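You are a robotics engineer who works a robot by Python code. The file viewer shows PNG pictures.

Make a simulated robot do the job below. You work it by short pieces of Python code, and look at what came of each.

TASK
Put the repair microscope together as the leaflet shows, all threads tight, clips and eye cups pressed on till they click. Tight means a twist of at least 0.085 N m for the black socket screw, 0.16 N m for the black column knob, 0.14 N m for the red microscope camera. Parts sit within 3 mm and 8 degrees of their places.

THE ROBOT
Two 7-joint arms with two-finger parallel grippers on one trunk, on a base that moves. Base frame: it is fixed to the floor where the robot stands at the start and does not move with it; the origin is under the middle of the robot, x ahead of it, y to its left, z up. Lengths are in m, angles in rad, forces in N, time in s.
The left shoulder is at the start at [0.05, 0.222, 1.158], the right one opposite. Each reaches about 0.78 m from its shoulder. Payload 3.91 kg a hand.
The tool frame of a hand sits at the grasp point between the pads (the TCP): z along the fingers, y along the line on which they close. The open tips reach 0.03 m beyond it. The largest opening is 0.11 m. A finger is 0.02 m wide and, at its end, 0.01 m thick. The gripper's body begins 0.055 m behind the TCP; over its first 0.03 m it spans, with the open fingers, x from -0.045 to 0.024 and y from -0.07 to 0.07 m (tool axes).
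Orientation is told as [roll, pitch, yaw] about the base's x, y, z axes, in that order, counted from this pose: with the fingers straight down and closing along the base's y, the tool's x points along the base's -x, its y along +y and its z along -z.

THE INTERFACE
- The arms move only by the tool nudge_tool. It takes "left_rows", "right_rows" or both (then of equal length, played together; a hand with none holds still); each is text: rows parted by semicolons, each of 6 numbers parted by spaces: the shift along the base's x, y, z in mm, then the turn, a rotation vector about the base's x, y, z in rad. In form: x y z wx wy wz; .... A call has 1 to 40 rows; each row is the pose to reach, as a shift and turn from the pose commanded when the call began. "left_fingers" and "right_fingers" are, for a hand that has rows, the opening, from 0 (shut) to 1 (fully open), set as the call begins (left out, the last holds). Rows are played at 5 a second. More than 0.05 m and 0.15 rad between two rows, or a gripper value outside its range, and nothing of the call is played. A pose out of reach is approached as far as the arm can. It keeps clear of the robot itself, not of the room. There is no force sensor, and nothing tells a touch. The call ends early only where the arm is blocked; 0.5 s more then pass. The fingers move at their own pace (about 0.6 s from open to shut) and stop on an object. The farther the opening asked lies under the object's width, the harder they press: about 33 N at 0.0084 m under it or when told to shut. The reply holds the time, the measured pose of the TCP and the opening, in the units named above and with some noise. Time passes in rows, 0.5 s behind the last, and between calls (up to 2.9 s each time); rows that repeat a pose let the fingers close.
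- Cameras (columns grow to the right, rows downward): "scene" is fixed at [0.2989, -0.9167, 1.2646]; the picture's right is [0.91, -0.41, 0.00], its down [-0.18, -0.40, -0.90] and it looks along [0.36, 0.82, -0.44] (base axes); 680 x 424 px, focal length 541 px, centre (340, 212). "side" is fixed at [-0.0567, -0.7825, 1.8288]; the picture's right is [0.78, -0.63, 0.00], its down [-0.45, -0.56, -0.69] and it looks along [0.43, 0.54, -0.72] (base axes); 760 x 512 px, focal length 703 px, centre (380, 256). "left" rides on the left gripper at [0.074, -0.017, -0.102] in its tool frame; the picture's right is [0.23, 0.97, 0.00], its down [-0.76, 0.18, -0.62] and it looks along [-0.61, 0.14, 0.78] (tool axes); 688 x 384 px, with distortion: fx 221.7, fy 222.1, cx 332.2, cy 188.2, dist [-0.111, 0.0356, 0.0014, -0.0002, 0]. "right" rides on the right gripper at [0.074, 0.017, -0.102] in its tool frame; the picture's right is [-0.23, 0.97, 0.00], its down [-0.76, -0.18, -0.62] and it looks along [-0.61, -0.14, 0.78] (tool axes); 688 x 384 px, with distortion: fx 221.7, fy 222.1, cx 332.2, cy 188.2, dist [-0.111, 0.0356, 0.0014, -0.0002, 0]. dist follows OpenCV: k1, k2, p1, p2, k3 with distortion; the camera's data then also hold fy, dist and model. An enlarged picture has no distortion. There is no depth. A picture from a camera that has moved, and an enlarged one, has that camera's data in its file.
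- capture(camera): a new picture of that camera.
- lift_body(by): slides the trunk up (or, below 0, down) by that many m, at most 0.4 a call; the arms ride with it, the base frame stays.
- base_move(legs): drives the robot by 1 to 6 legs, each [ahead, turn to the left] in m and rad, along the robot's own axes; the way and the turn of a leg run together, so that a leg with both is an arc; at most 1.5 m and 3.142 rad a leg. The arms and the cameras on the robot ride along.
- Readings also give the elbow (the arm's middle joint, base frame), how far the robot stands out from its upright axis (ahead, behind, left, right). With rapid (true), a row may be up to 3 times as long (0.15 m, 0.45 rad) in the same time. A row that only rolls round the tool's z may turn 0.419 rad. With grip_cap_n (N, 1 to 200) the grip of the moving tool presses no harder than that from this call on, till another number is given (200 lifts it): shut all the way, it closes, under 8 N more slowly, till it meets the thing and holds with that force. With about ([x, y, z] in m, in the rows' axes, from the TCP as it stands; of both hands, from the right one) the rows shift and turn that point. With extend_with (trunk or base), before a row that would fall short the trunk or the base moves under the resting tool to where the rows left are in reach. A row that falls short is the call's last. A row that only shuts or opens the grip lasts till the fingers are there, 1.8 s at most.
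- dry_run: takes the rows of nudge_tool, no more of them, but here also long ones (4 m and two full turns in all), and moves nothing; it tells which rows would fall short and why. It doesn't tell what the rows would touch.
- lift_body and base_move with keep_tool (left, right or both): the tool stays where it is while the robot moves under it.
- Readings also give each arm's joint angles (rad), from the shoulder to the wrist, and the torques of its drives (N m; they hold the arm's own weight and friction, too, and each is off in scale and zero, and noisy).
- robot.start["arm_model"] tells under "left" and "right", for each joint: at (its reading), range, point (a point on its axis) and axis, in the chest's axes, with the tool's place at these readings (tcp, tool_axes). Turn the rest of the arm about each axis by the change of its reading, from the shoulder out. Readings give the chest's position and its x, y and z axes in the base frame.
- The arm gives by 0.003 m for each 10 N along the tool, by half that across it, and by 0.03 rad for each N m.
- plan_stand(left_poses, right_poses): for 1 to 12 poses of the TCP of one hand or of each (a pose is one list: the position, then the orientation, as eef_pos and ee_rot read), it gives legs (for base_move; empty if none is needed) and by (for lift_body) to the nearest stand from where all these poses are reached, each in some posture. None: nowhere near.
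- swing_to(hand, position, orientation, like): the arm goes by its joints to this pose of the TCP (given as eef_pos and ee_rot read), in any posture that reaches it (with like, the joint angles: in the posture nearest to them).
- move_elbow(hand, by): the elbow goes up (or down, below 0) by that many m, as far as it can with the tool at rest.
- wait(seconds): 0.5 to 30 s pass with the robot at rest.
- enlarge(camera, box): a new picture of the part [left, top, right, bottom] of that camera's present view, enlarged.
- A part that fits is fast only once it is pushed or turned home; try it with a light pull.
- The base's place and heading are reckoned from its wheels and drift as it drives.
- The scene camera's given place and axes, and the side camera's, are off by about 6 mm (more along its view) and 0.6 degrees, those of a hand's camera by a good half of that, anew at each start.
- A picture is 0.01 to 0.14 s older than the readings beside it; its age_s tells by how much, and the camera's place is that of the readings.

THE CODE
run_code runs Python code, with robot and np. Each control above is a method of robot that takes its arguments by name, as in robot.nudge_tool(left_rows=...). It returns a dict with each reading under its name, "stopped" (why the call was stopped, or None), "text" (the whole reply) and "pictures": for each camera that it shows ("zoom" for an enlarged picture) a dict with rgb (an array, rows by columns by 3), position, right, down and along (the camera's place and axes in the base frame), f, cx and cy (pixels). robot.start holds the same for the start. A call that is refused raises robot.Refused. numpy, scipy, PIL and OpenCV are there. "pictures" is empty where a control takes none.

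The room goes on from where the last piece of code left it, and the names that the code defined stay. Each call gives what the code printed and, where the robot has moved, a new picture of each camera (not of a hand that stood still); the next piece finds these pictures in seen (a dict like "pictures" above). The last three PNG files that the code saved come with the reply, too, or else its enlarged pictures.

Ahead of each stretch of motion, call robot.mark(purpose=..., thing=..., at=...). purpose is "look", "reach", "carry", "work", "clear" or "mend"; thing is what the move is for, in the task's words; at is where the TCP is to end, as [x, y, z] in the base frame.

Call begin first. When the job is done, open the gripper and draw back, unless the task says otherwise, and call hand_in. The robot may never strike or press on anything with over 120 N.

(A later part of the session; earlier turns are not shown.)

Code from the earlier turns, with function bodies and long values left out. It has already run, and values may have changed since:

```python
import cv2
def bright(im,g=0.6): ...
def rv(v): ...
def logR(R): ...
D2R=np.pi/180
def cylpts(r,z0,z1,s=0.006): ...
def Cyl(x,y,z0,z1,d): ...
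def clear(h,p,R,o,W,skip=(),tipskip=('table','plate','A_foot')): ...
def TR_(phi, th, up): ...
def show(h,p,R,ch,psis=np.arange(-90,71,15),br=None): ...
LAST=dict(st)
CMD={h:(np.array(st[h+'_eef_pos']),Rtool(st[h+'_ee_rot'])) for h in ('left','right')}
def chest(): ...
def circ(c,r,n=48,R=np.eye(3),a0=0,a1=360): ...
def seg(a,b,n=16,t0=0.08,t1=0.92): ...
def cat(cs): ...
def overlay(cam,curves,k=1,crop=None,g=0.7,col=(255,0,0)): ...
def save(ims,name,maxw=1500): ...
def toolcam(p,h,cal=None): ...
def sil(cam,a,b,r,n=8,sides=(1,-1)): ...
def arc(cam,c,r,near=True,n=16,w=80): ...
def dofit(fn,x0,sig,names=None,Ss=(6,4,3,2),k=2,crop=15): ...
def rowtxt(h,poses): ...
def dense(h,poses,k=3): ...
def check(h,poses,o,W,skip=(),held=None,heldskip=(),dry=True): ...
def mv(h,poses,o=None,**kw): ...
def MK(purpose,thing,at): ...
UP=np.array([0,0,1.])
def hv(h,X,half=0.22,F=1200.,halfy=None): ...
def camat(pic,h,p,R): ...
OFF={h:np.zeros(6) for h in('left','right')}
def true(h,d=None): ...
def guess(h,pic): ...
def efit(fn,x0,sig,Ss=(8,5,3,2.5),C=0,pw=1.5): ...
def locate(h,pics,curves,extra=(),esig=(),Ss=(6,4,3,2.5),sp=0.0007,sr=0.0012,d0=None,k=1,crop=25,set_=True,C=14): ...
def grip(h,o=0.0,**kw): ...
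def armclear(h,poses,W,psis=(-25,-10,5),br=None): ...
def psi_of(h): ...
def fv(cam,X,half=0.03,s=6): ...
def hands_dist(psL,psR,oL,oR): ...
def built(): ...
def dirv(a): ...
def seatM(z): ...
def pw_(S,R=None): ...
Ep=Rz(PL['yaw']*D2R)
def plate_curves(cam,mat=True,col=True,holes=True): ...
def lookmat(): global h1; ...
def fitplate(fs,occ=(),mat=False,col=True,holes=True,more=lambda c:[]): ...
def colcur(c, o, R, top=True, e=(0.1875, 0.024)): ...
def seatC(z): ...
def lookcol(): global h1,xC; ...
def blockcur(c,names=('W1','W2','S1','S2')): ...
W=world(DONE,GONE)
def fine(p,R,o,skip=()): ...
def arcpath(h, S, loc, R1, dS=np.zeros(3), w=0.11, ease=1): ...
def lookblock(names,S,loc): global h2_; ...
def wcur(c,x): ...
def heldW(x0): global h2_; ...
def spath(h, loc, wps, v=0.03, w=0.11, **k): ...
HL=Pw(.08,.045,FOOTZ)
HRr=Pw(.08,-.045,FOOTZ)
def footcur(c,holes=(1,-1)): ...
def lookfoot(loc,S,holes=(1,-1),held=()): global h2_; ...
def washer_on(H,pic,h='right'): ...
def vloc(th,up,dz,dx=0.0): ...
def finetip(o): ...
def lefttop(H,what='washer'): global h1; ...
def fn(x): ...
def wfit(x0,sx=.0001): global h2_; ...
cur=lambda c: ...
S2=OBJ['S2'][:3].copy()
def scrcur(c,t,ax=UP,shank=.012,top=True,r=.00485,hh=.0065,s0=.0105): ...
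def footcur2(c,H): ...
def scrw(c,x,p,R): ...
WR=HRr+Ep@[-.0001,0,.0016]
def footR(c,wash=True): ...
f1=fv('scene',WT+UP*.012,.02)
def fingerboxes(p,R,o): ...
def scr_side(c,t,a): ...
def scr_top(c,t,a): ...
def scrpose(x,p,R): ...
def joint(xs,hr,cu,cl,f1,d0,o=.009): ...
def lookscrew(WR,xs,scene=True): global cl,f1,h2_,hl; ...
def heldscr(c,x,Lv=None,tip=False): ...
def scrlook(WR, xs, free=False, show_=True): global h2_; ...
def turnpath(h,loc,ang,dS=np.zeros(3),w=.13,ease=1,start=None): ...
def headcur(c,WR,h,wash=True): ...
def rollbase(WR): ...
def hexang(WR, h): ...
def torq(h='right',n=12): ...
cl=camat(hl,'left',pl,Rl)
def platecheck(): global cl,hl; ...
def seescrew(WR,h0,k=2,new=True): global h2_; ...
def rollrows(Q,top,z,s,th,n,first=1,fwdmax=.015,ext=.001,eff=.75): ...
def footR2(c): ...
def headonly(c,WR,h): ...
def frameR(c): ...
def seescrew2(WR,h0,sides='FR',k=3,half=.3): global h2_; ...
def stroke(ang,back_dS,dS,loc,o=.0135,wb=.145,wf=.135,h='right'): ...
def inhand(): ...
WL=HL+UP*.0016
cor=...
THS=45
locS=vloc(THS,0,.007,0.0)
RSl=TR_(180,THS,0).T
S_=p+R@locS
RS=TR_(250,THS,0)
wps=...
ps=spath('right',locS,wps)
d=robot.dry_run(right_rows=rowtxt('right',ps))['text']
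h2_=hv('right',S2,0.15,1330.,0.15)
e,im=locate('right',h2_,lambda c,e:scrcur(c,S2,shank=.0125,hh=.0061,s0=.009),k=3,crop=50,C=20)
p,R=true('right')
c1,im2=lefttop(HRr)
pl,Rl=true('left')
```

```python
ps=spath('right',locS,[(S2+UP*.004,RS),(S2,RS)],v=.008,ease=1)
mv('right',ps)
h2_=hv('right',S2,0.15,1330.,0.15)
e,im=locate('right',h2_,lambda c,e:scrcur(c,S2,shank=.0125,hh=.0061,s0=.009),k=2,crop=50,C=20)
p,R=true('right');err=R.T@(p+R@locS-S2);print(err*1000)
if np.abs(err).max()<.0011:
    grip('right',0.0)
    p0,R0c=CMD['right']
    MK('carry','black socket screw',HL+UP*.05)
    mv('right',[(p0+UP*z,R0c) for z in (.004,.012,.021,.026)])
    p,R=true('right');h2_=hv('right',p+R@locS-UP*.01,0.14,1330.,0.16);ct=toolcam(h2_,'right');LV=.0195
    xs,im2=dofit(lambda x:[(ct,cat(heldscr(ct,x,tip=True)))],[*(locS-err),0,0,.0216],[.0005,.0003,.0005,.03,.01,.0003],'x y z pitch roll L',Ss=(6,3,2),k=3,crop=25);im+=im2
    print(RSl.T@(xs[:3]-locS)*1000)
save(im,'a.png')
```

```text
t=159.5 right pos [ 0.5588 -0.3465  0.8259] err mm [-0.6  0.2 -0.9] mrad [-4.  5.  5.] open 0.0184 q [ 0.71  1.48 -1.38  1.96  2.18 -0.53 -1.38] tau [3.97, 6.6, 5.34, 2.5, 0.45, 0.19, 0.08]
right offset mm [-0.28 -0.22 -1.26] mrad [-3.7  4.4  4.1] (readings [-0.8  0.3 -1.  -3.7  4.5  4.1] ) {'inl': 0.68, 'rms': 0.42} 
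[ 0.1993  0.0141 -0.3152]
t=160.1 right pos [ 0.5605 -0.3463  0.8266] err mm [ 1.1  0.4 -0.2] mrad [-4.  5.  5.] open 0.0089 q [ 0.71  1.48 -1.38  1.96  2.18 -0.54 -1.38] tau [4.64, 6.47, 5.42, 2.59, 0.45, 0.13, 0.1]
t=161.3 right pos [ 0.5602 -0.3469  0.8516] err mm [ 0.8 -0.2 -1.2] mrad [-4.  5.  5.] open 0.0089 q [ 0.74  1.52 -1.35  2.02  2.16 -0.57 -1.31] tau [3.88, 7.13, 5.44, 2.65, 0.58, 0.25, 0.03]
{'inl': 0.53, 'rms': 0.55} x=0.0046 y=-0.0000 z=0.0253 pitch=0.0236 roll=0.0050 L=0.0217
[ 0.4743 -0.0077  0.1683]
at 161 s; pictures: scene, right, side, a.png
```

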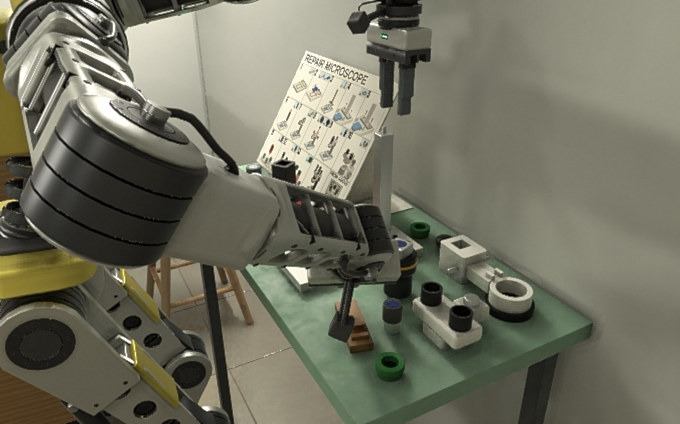

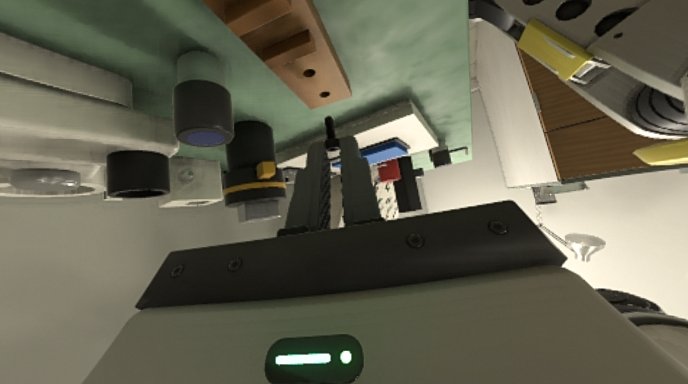

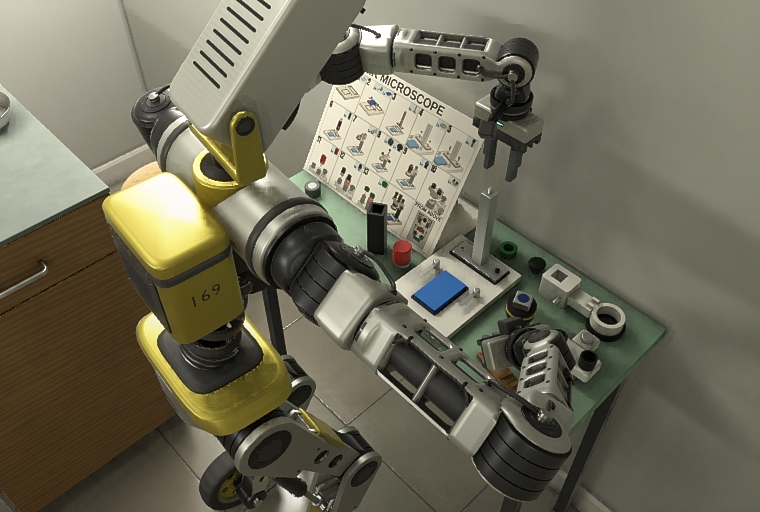

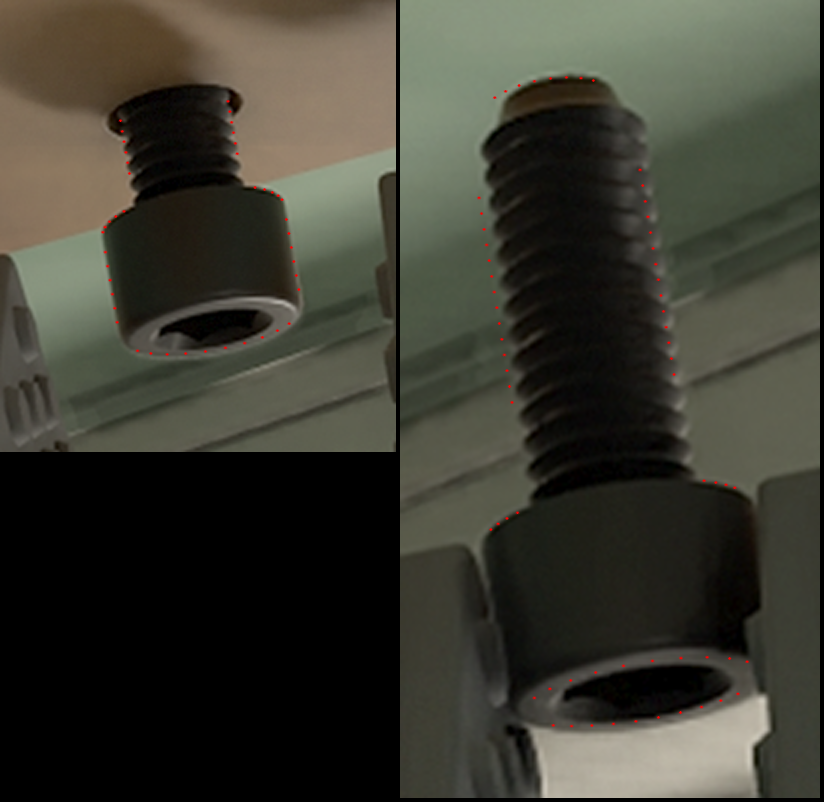

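```python
xs[4]=-.003
tipS=xs[:3]-RSl@rv([xs[4],xs[3],0])[:,2]*xs[5]
scrpts=np.vstack([cylpts(.003,-.0225,-.006,.002)])@RSl.T+locS
WL=HL+Ep@[-.0005,.0003,.0016]
p,R=true('right');S_=p+R@tipS
RI=TR_(203,THS,0)
wps=[(S_+[.003,.010,.018],R),([0.598,-0.26,0.832],TR_(240,THS,0)),([0.642,-0.17,0.832],TR_(215,THS,0)),([0.672,-0.124,0.828],RI),(WL+UP*.016,RI),(WL+UP*.005,RI)]
ps=spath('right',tipS,wps)
print(robot.dry_run(right_rows=rowtxt('right',ps))['text'],len(ps))
print([(float(a[0]),a[1],a[2]) for a in [clear('right',p,R_,.009,W) for p,R_ in ps]])
check('right',ps,.009,W,held=scrpts,heldskip=('scr2','block','A_foot'),dry=False)
armclear('right',ps,W);hands_dist([CMD['left']],ps,.04,.009)
for p,R_ in ps[::2]: show('right',p,R_,chest(),[-10],br=-1)
```

```text
every row is in reach 13
[(26.9, 'tip', 'scr2'), (39.4, 'tip', 'zoom'), (33.8, 'tip', 'zoom'), (31.0, 'finger', 'zoom'), (35.3, 'finger', 'zoom'), (35.1, 'tip', 'A_clipR'), (33.5, 'tip', 'A_clipR'), (38.7, 'tip', 'A_column'), (24.5, 'tip', 'A_column'), (13.0, 'tip', 'A_column'), (12.7, 'finger', 'A_column'), (9.0, 'body', 'A_column'), (9.0, 'body', 'A_column')]
right 13 rows; hand clearance (np.float64(9.0), 'body', 'A_column') at row 12.0; held (np.float64(15.2), 'plate', 13.0); 
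arm {-25: ((81, 'A_column', 11), (0.26, 4, 6)), -10: ((81, 'A_column', 11), (0.26, 4, 6)), 5: ((81, 'A_column', 11), (0.03, 1, 1))}
hand to hand mm 77 row 12
   0.48 4 -9 [-0.31  1.42 -0.2   2.03  1.97 -0.7  -1.18] [ 0.28 -0.59  1.11]
   0.38 4 -9 [ 0.08  1.39 -0.54  2.13  1.71 -0.63 -0.79] [ 0.3  -0.59  1.09]
   0.3 4 -9 [ 0.48  1.27 -0.96  2.21  1.17 -0.59 -0.13] [ 0.33 -0.58  1.07]
   0.26 4 -9 [ 0.68  1.1  -1.18  2.25  0.66 -0.75  0.51] [ 0.37 -0.55  1.05]
   0.3 4 -9 [ 0.8   0.87 -1.3   2.21  0.39 -1.02  0.9 ] [ 0.43 -0.51  1.02]
   0.46 4 -9 [ 0.88  0.64 -1.37  2.05  0.3  -1.18  1.08] [ 0.47 -0.46  1.  ]
   0.55 4 -9 [ 0.87  0.61 -1.37  1.96  0.3  -1.12  1.06] [ 0.47 -0.45  1.  ]
at 161 s; pictures: scene, side
```

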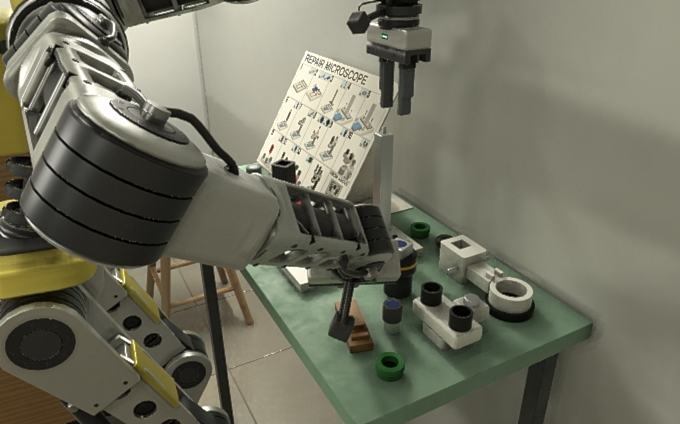

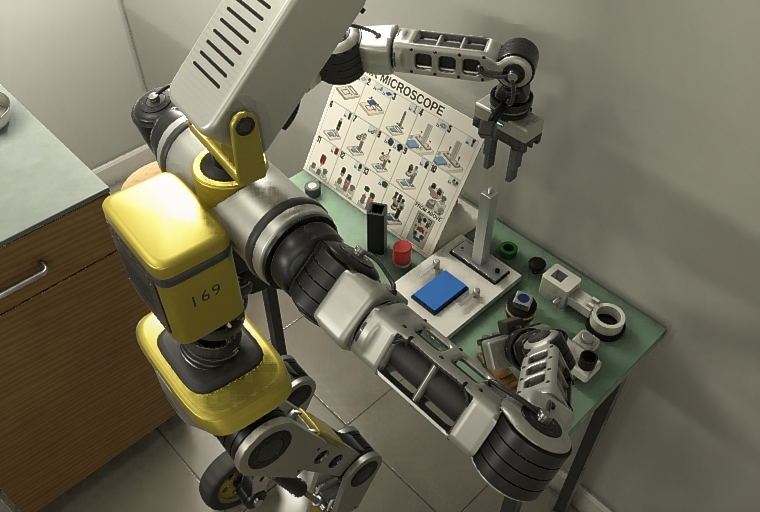

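```python
ps=spath('right',tipS,wps,v=.025,w=.1,ease=3)
MK('carry','black socket screw',ps[-1][0]);mv('right',ps)
c=lookscrew(WL,xs)
p,R=true('right',guess('right',h2_))
save([overlay(c,scrw(c,xs,p,R)+[circ(WL,.006,24)],2),overlay(cl,scrw(cl,xs,p,R)+[circ(WL,.006,24),circ(WL,.00325,16)],3),overlay(f1,scrw(f1,xs,p,R)+[circ(WL,.006,24)],4)],'a.png')
```

```text
t=164.6 right pos [ 0.6879 -0.1224  0.8556] err mm [-0.3  0.3 -0.3] mrad [2. 1. 3.] open 0.0089 q [ 0.76  0.58 -1.24  1.96  0.29 -1.14  0.95] tau [8.32, 0.74, 5.58, 4.37, -0.44, 0.47, 0.12]
at 165 s; pictures: scene, right, side, a.png
```

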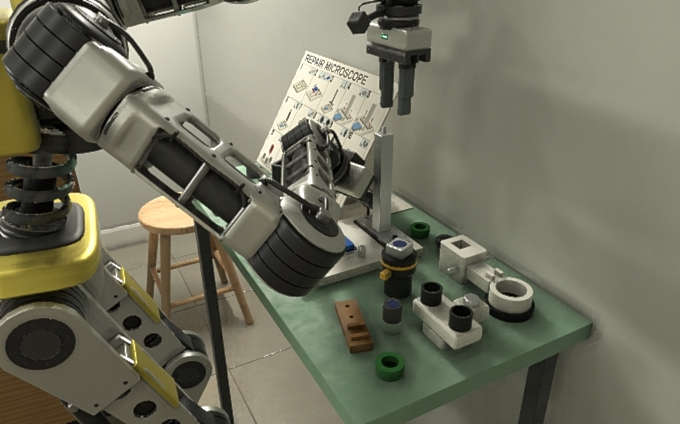

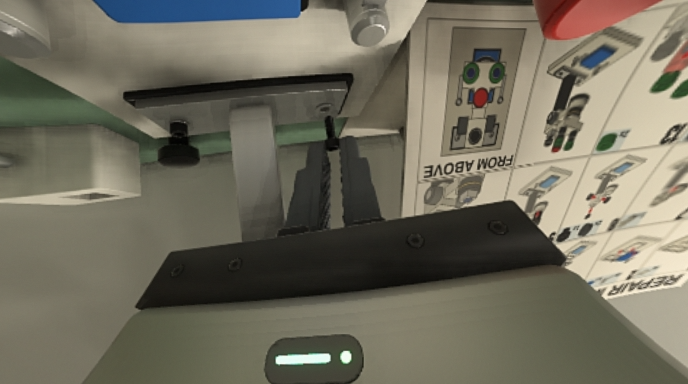

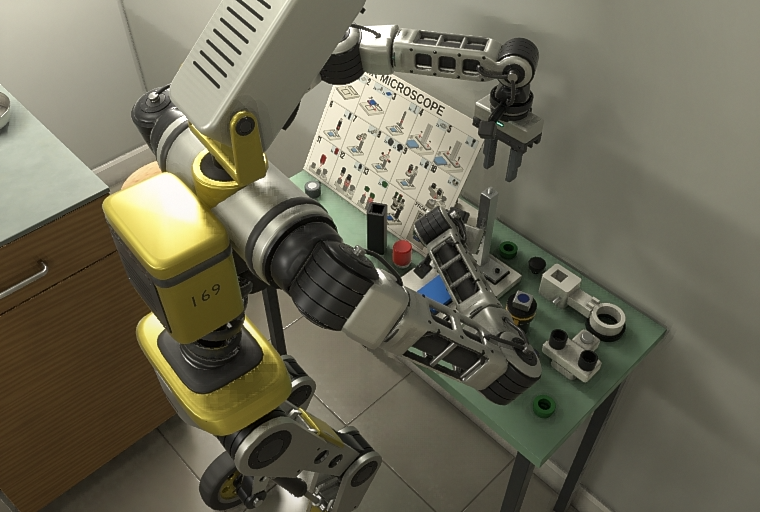

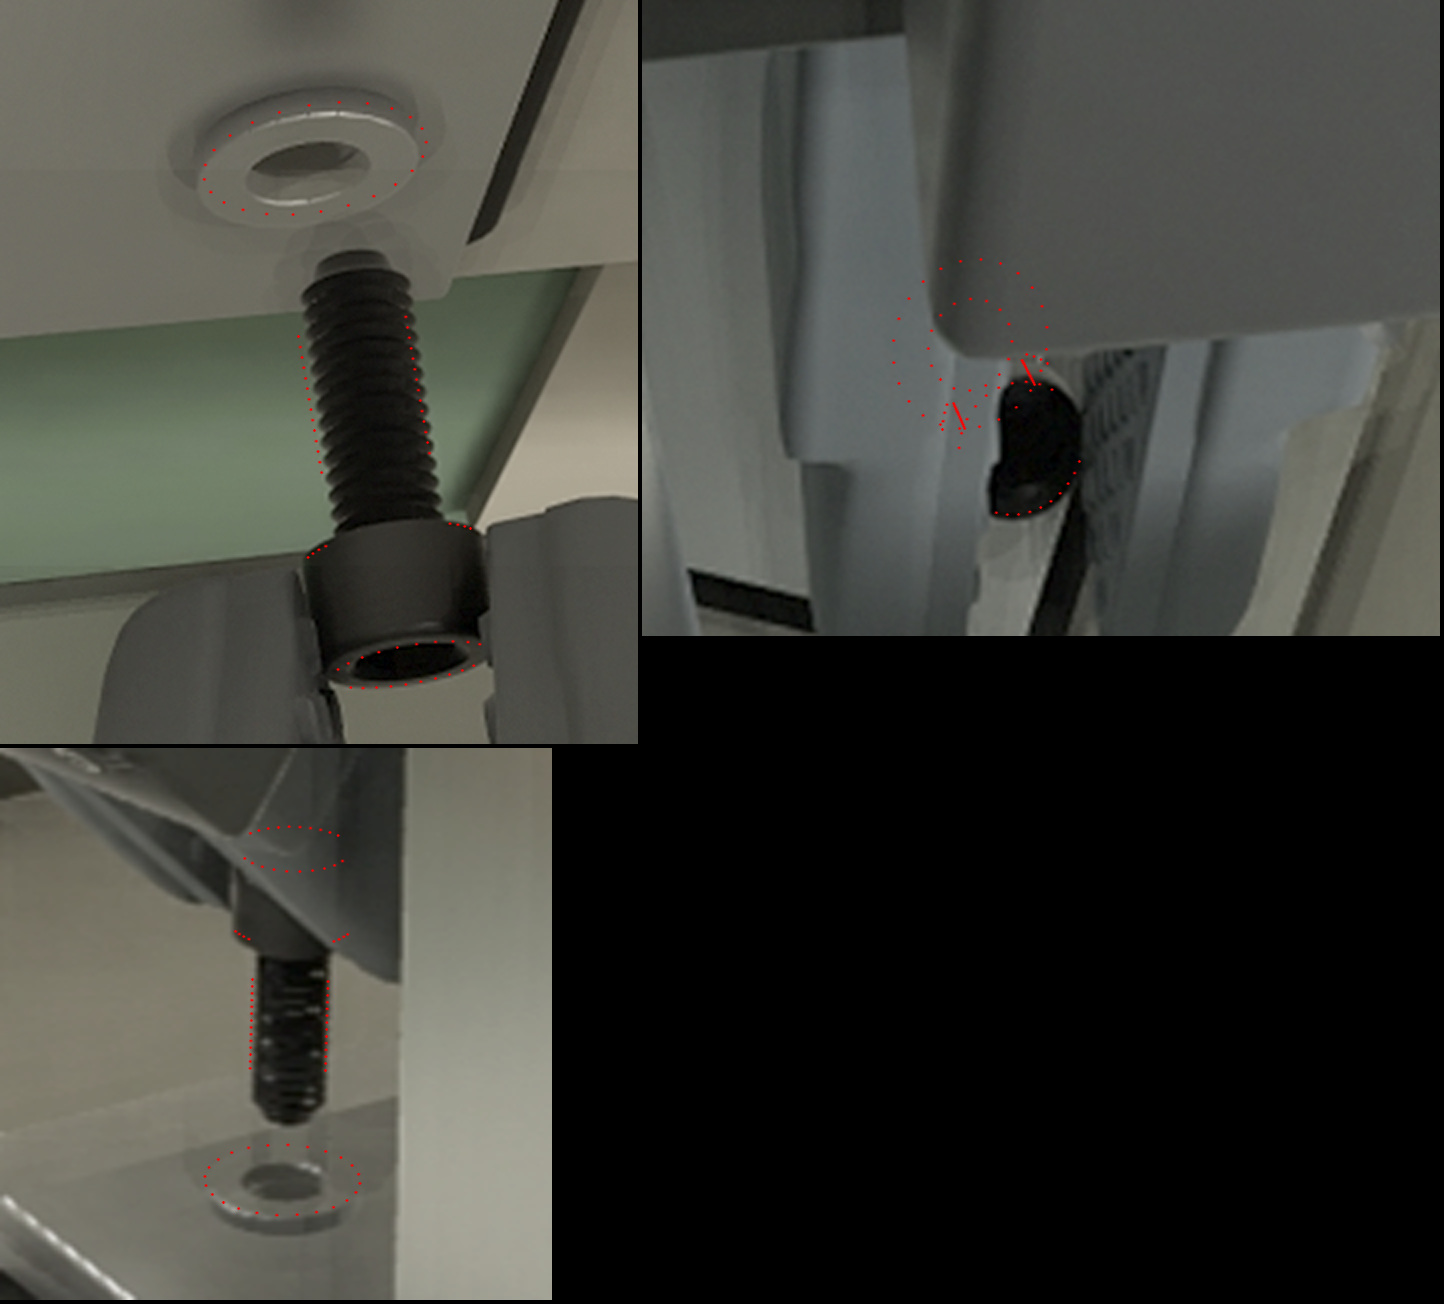

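```python
def vblur(c,s=5,sh=.12):
    k=np.zeros((4*s+1,4*s+1),np.float32)
    for j in range(-2*s,2*s+1): k[j+2*s,int(round(j*sh))+2*s]=np.exp(-j*j/2/s/s)
    q=dict(c);q['rgb']=cv2.filter2D(c['rgb'],-1,k/k.sum());return q
def joint2(xs,Wc,Lv=.0195,inner=True,ws=True):
    ct=toolcam(h2_,'right');cb=vblur(ct);fb=vblur(f1,3,0);d0=guess('right',h2_)
    def fn(x):
        p,R=true('right',x[:6]);t,a=scrpose(x[6:12],p,R);c=camat(h2_,'right',p,R);tl,al=scrpose(x[6:12],np.zeros(3),np.eye(3))
        sh=f1['right']*x[12]+f1['down']*x[13]
        o=[(c,cat([arc(c,Wc-UP*.0016,.006,True,16,70),arc(c,Wc-UP*.0001,.0059,True,12,60)]+([circ(Wc,.00325,16)] if inner==True else [arc(c,Wc,.00325,True,8,50)] if inner else []))),(ct,cat(heldscr(ct,x[6:12],0)[:3])),(cb,sil(ct,tl-al*.009,tl-al*Lv,.00282,16)),(fb,sil(f1,t+sh-a*.011,t+sh-a*Lv,.00282,12))]
        if ws: o.append((f1,cat([arc(f1,Wc+sh-UP*.0016,.006,True,14,75)]+([circ(Wc+sh,.00325,14)] if inner==True else []))))
        return o
    x,i=efit(fn,np.r_[d0,xs,SH],[.001]*3+[.0012]*3+[.0004,.0003,.0004,.03,.02,.0001]+([.0004,.0004] if ws else [1e-5,1e-5]),(10,7,5,3,2))
    OFF['right']=x[:6].copy();p,R=true('right');t,a=scrpose(x[6:12],p,R)
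    print(i,'off',x[:6]*1000,'xs',x[6:12],'axis',a,'sh',x[12:]*1000);print('top',Ep.T@(t-Wc)*1000,'tip',Ep.T@(t-a*x[11]-Wc)*1000)
    return x[6:12],t,a,x[12:],[overlay(c,[cu_],k,25) for (c,cu_),k in zip(fn(x),(2,2,2,4,4))]
SH=np.zeros(2);xs[4]=.012
xs,t,a,SH,im=joint2(xs,WL);save(im,'a.png')
```

```text
{'inl': 0.86, 'rms': 0.32} off [ 0.5632  0.8429 -1.0066  1.0159  0.1099  3.2828] xs [ 0.0047 -0.0001  0.0255  0.0187  0.0251  0.0217] axis [ 0.0227 -0.0206  0.9995] sh [0.1376 0.146 ]
top [ 1.6495  1.2485 26.787 ] tip [1.1977 1.7358 5.0973]
at 165 s; pictures: a.png
```

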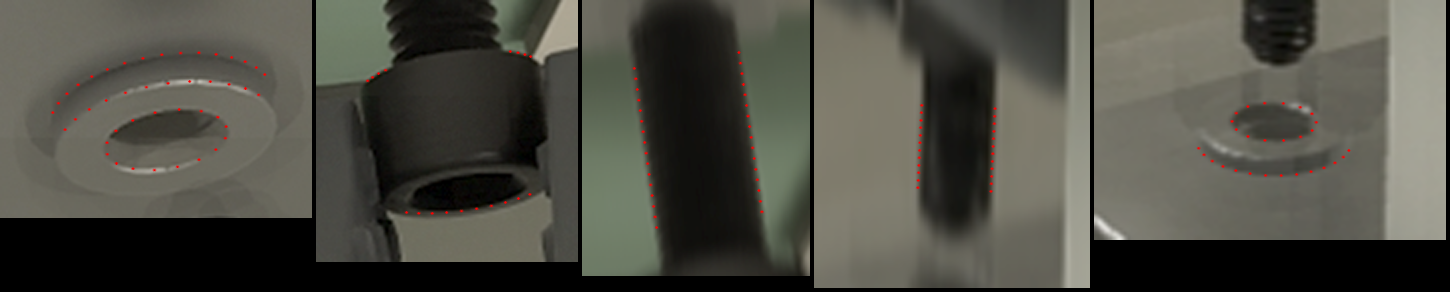

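```python
tipS=xs[:3]-RSl@rv([xs[4],xs[3],0])[:,2]*xs[5]
p,R=true('right');R1=rv(np.cross(a,UP)*.6)@R
ps=spath('right',tipS,[(WL+Ep@[.0004,.0002,.0016],R1)],v=.004,ease=1)
mv('right',ps)
c=lookscrew(WL,xs)
xs,t,a,SH,im=joint2(xs,WL,inner=1.5)
save(im+[cv2.resize(bright(h2_['rgb'],.7),None,fx=2,fy=2,interpolation=cv2.INTER_CUBIC),overlay(f1,[circ(WL,.006,24)],4)],'a.png')
```

```text
t=165.3 right pos [ 0.6871 -0.1234  0.852 ] err mm [ 0.2  0.4 -0.2] mrad [0. 4. 3.] open 0.0089 q [ 0.76  0.58 -1.25  1.96  0.26 -1.15  0.95] tau [8.2, 0.96, 5.51, 4.24, -0.45, 0.45, 0.13]
{'inl': 0.87, 'rms': 0.27} off [ 0.3432  0.568  -0.9857 -0.5838  4.0261  4.1834] xs [ 0.0047 -0.0001  0.0257  0.0206  0.0263  0.0217] axis [ 0.0152 -0.007   0.9999] sh [0.255  0.1389]
top [ 0.3628 -0.2026 23.1536] tip [ 0.0481 -0.023   1.4568]
at 165 s; pictures: scene, right, side, a.png
```

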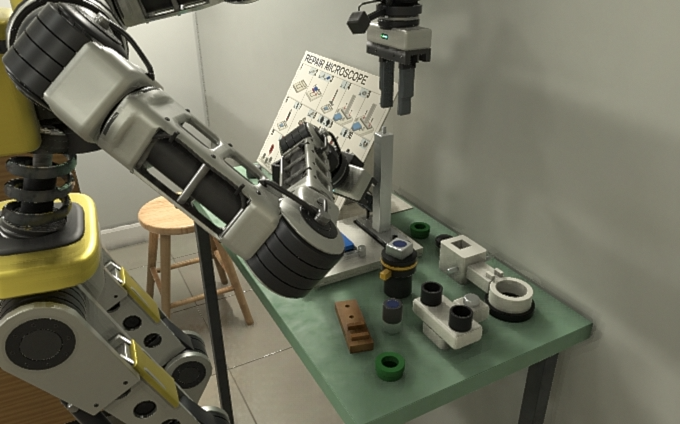

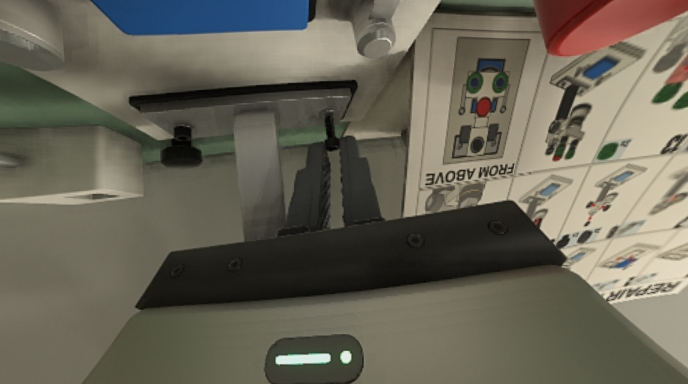

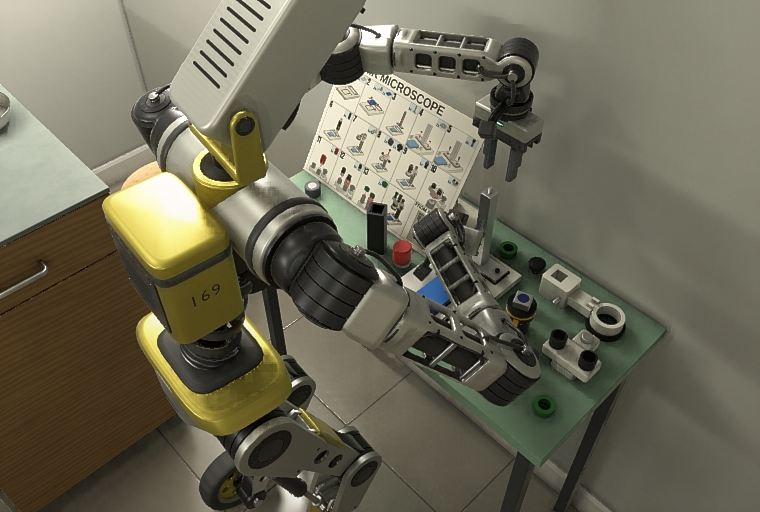

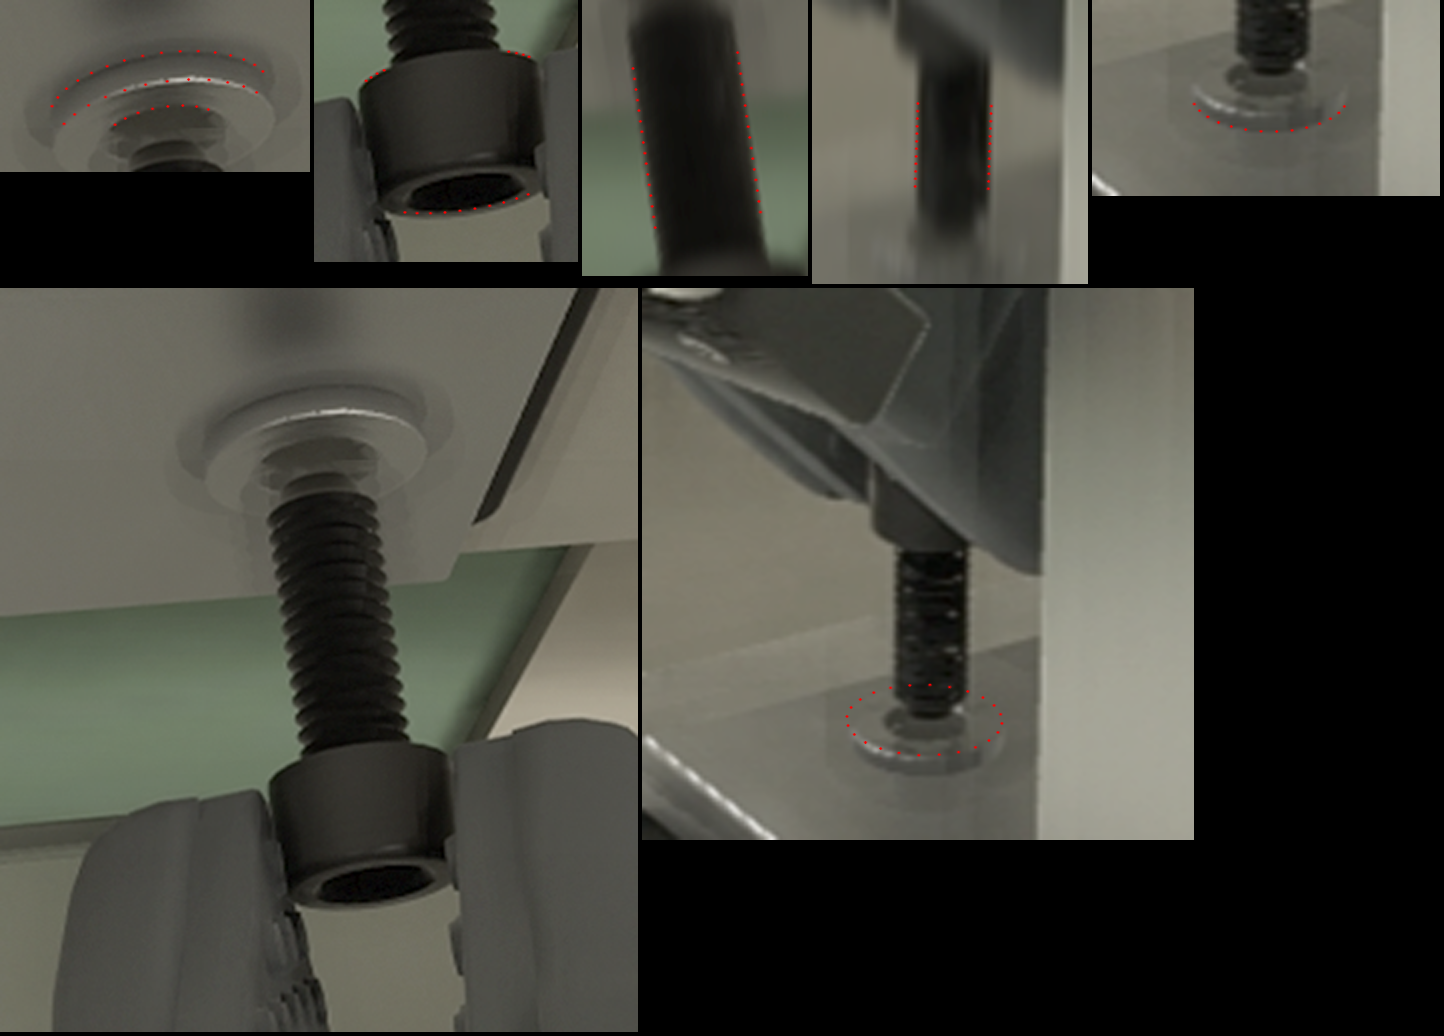

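```python
p0,R0c=CMD['right'];mv('right',[(p0-UP*.002,R0c),(p0-UP*.005+Ep@[.0001,-.0001,0],R0c)])
c=lookscrew(WL,xs)
xs1,t,a,SH,im=joint2(xs,WL,Lv=.016,inner=False);ims=[cv2.resize(bright(h2_['rgb'],.7),None,fx=2,fy=2,interpolation=cv2.INTER_CUBIC)]
if (t-WL)[2]<.019 and abs(xs1[3]-xs[3])<.03:
    xs=xs1;p0,R0c=CMD['right'];dz=(t-WL)[2]-.009
    mv('right',[(p0-UP*dz*u+Ep@[.0002*u,-.0001*u,0],R0c) for u in(.35,.7,1)])
    c=lookscrew(WL,xs);ims+=[cv2.resize(bright(h2_['rgb'],.7),None,fx=2,fy=2,interpolation=cv2.INTER_CUBIC),overlay(f1,[circ(WL,.006,24)],4)]
    LV=0;xs,hz,im=scrlook(WL,xs);ims.append(im)
save(ims,'a.png')
```

```text
t=166.0 right pos [ 0.6877 -0.1234  0.8474] err mm [0.7 0.5 0.2] mrad [1. 3. 2.] open 0.0089 q [ 0.75  0.58 -1.25  1.95  0.25 -1.14  0.96] tau [8.25, 0.51, 5.54, 4.32, -0.44, 0.47, 0.13]
{'inl': 0.83, 'rms': 0.26} off [ 0.2878  0.2101 -1.0795 -0.985   3.7411  2.843 ] xs [ 0.0046 -0.0001  0.0257  0.0223  0.0262  0.0217] axis [ 0.0164 -0.0058  0.9998] sh [0.2717 0.0958]
top [ 0.4189 -0.6809 18.0902] tip [ 0.0746 -0.5243 -3.6063]
t=166.9 right pos [ 0.6872 -0.1236  0.8399] err mm [-0.   0.3  1.7] mrad [1. 2. 3.] open 0.0088 q [ 0.74  0.58 -1.26  1.93  0.24 -1.12  0.96] tau [7.16, 0.18, 4.76, 3.99, -0.13, 0.48, 0.11]
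head top over washer mm 11.2 side 0.37 in hand [ 0.75 -0.05 -0.19] pitch 0.028 {'inl': 0.54, 'rms': 0.37} {'inl': 0.9, 'rms': 0.15} z read 11.4
at 167 s; pictures: scene, right, side, a.png
```

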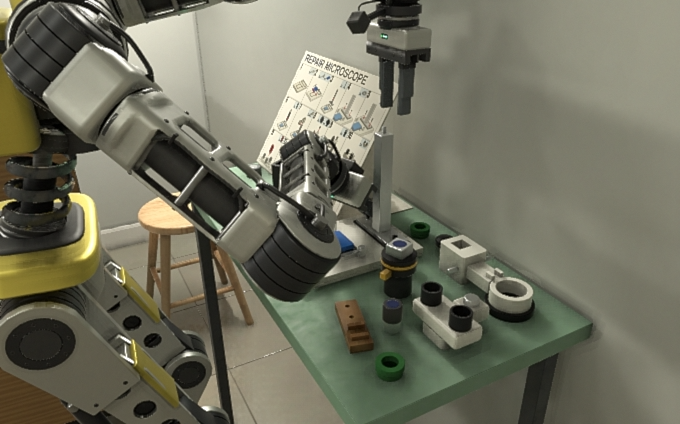

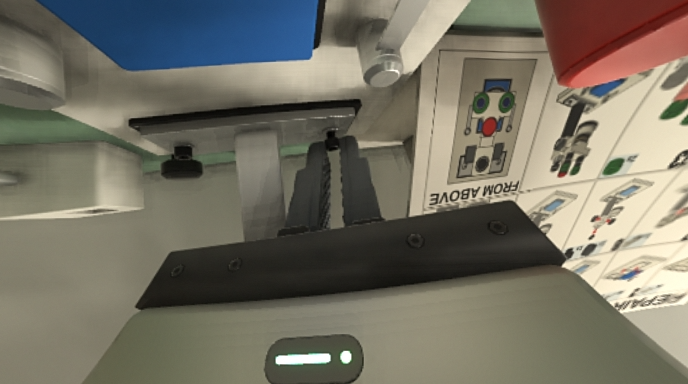

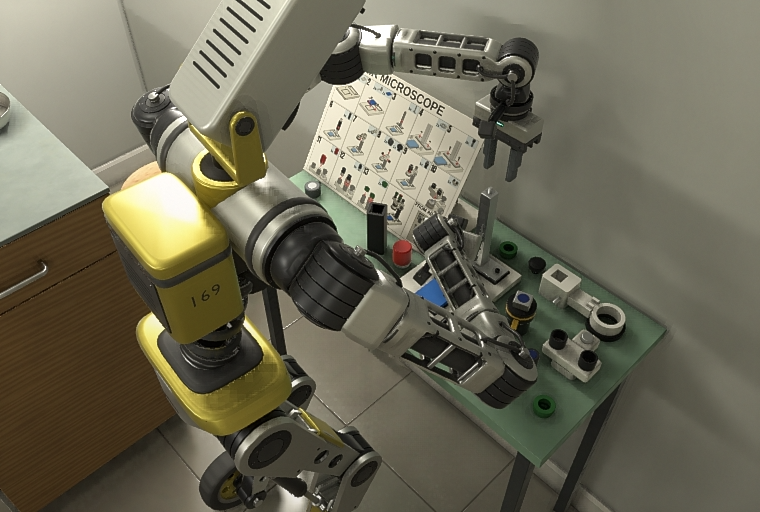

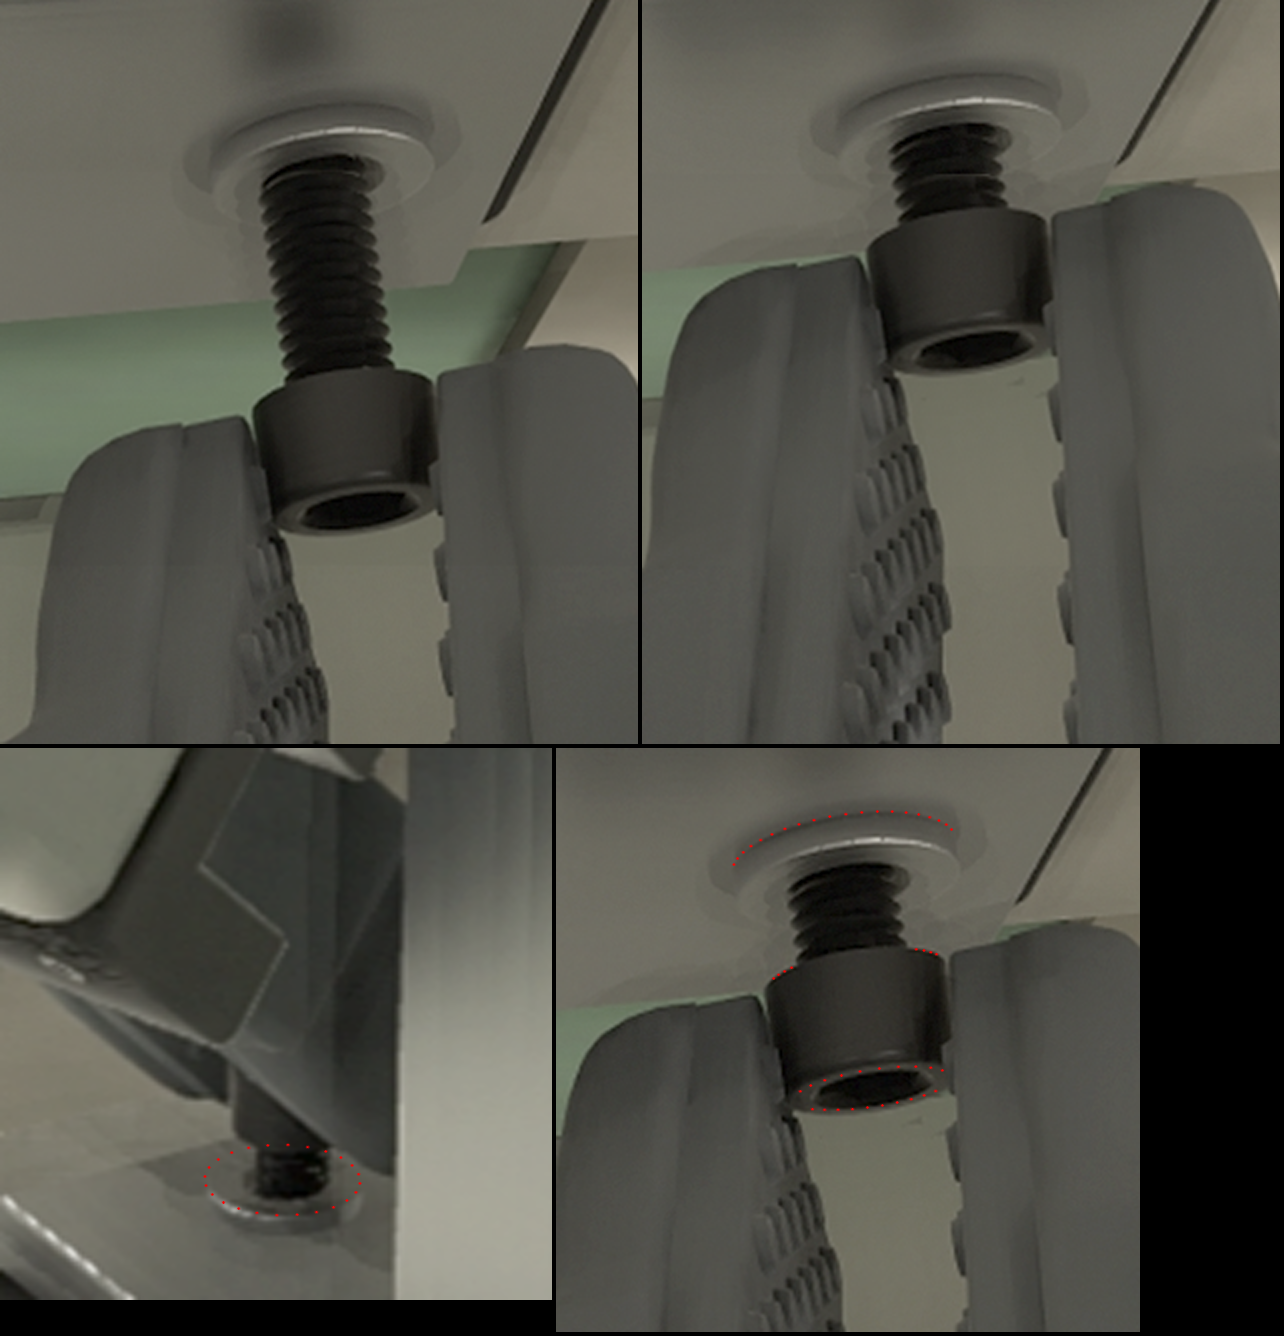

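```python
lf=W['leaf'];E=lambda a,b,c_:lf['p']+lf['R']@(lf['h']*[a,b,c_])
cs=[seg(E(-1,-1,-1),E(-1,-1,1),40,0,1),seg(E(1,-1,-1),E(1,-1,1),40,0,1)]
hh=hv('right',E(0,-1,-.6),0.25,900.,0.4);p,R=true('right');c_=camat(hh,'right',p,R)
hl2=hv('left',E(0,-1,-.5),0.2,1000.,0.3);cl2=camat(hl2,'left',pl,Rl)
save([overlay(c_,cs),overlay(cl2,cs)],'a.png')
locH=xs[:3].copy()
ps=turnpath('right',locH,-33,[0,0,0],w=.12);check('right',ps,.009,W)
```

```text
right 6 rows; hand clearance (np.float64(8.7), 'finger', 'leaf') at row 6.0; every row is in reach
at 167 s; pictures: scene, side, a.png
```

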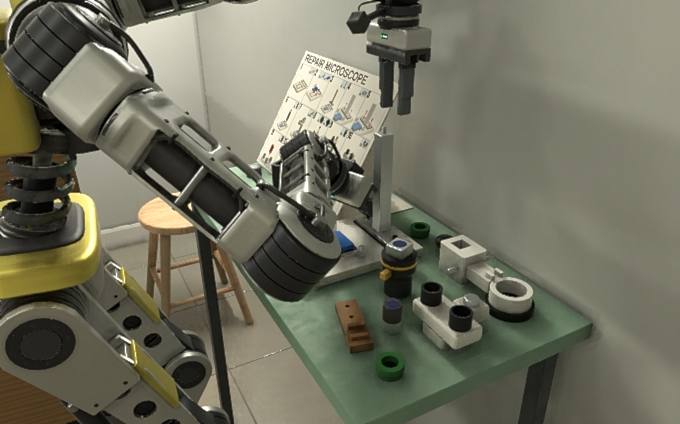

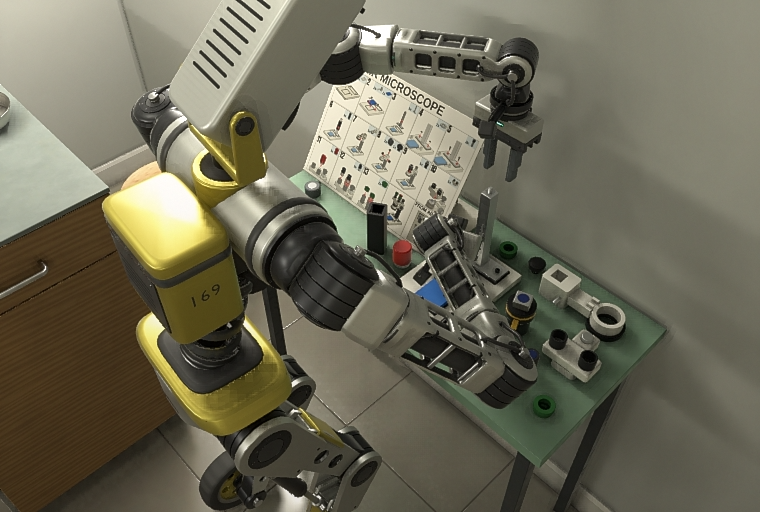

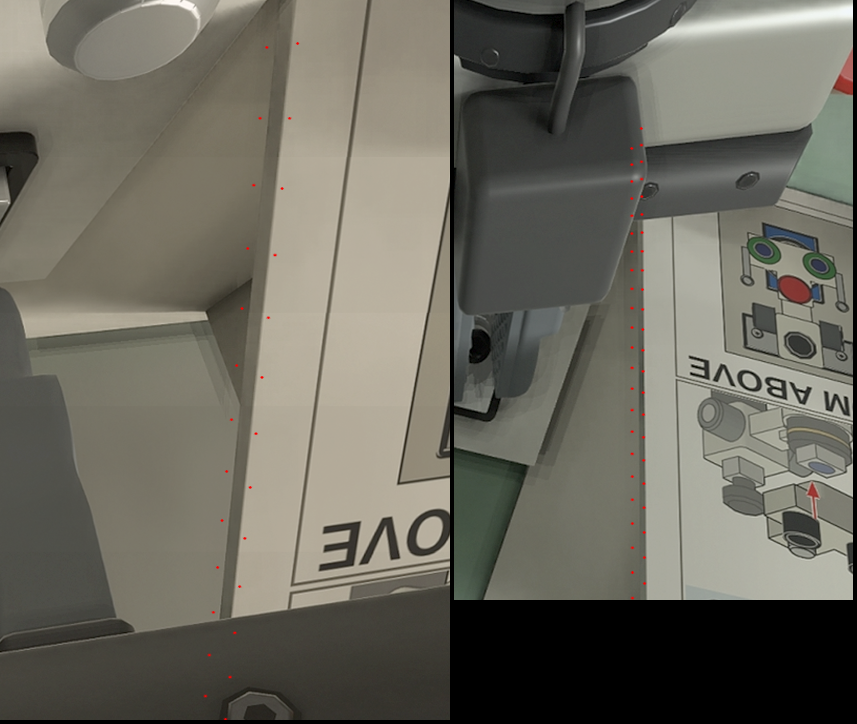

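```python
ps=turnpath('right',locH,-35,[0,0,-.0002],w=.125)
MK('work','black socket screw',ps[-1][0]);mv('right',ps)
p0,R0c=CMD['right'];mv('right',[(p0+UP*.001,R0c)],.0135)
ps=turnpath('right',locH,17,[0,0,-.0005],w=.125);mv('right',ps)
WLc=HL+UP*.0016
def seeL(h0,k=2):
    global h2_,f1
    h2_=hv('right',WLc+UP*.004,0.11,1330.,0.11);f1=fv('scene',WLc+UP*.012,.02)
    d0=guess('right',h2_)
    def fn(x):
        p,R=true('right',x[:6]);c=camat(h2_,'right',p,R);t=WLc+UP*x[6];d=c['position']-t;az=np.arctan2(d[1],d[0])/D2R;Wc=WLc+Ep@[x[7],x[8],0]
        return [(c,cat([circ(t-UP*.0004,.00475,12,a0=az+125,a1=az+235),circ(t-UP*.0061,.00485,10,a0=az-72,a1=az+72),sil(c,t-UP*.001,t-UP*.0055,.00485,6),arc(c,Wc-UP*.0016,.006,True,14,70),arc(c,Wc-UP*.0001,.0059,True,14,60)]))]
    x,i=efit(fn,np.r_[d0,h0,WOFF],[.0007]*3+[.0012]*3+[.0008,.0002,.0005],(10,6,3,2),C=14);OFF['right']=x[:6].copy()
    p,R=true('right');f=R[:,2]*[1,1,0];f=f/np.linalg.norm(f);v=WLc+UP*x[6]-(p+R@[.01,0,.03])
    print(i,'off',x[:6]*1000,'read',d0[:3]*1000,'washer',x[7:]*1000);print('head top %.2f; screw from corner: fwd %.2f left %.2f; corner over washer %.2f'%(x[6]*1000,v@f*1000,v@np.cross(UP,f)*1000,(x[6]-v[2])*1000))
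    return x[6],[overlay(c,[cu],3,40) for c,cu in fn(x)]+[hexang(WLc,x[6]),overlay(f1,[circ(WLc,.006,24),circ(WLc+UP*(x[6]-.0061),.00485,16)],3)]
WOFF=np.array([-.0004,.0003])
hz,im=seeL(.011);save(im,'a.png',1700)
```

```text
t=168.5 right pos [ 0.6875 -0.1147  0.8391] err mm [0.9 0.1 1.1] mrad [ 4. -3.  2.] open 0.0088 q [ 0.66  0.26 -1.2   1.78 -0.09 -1.65  1.36] tau [6.88, -1.77, 4.15, 4.01, -0.08, 0.35, 0.16]
t=169.1 right pos [ 0.6873 -0.1141  0.8385] err mm [ 0.7  0.7 -0.5] mrad [-4. -1. -1.] open 0.0136 q [ 0.66  0.26 -1.2   1.78 -0.09 -1.66  1.36] tau [8.88, -1.71, 4.66, 4.92, -0.48, 0.13, 0.05]
t=170.3 right pos [ 0.6856 -0.1181  0.8391] err mm [-0.6  1.2  0.6] mrad [-2.  2.  1.] open 0.0136 q [ 0.68  0.42 -1.23  1.89  0.04 -1.42  1.19] tau [8.72, -0.01, 5.19, 4.87, -0.4, 0.32, 0.05]
{'inl': 0.81, 'rms': 0.38} off [-0.5407  0.976  -0.9032 -3.3045  2.6708  0.1346] read [-0.2468  0.6557 -0.3193] washer [-0.3828  0.2802]
head top 11.01; screw from corner: fwd 1.31 left -0.18; corner over washer 2.64
at 170 s; pictures: scene, right, side, a.png
```

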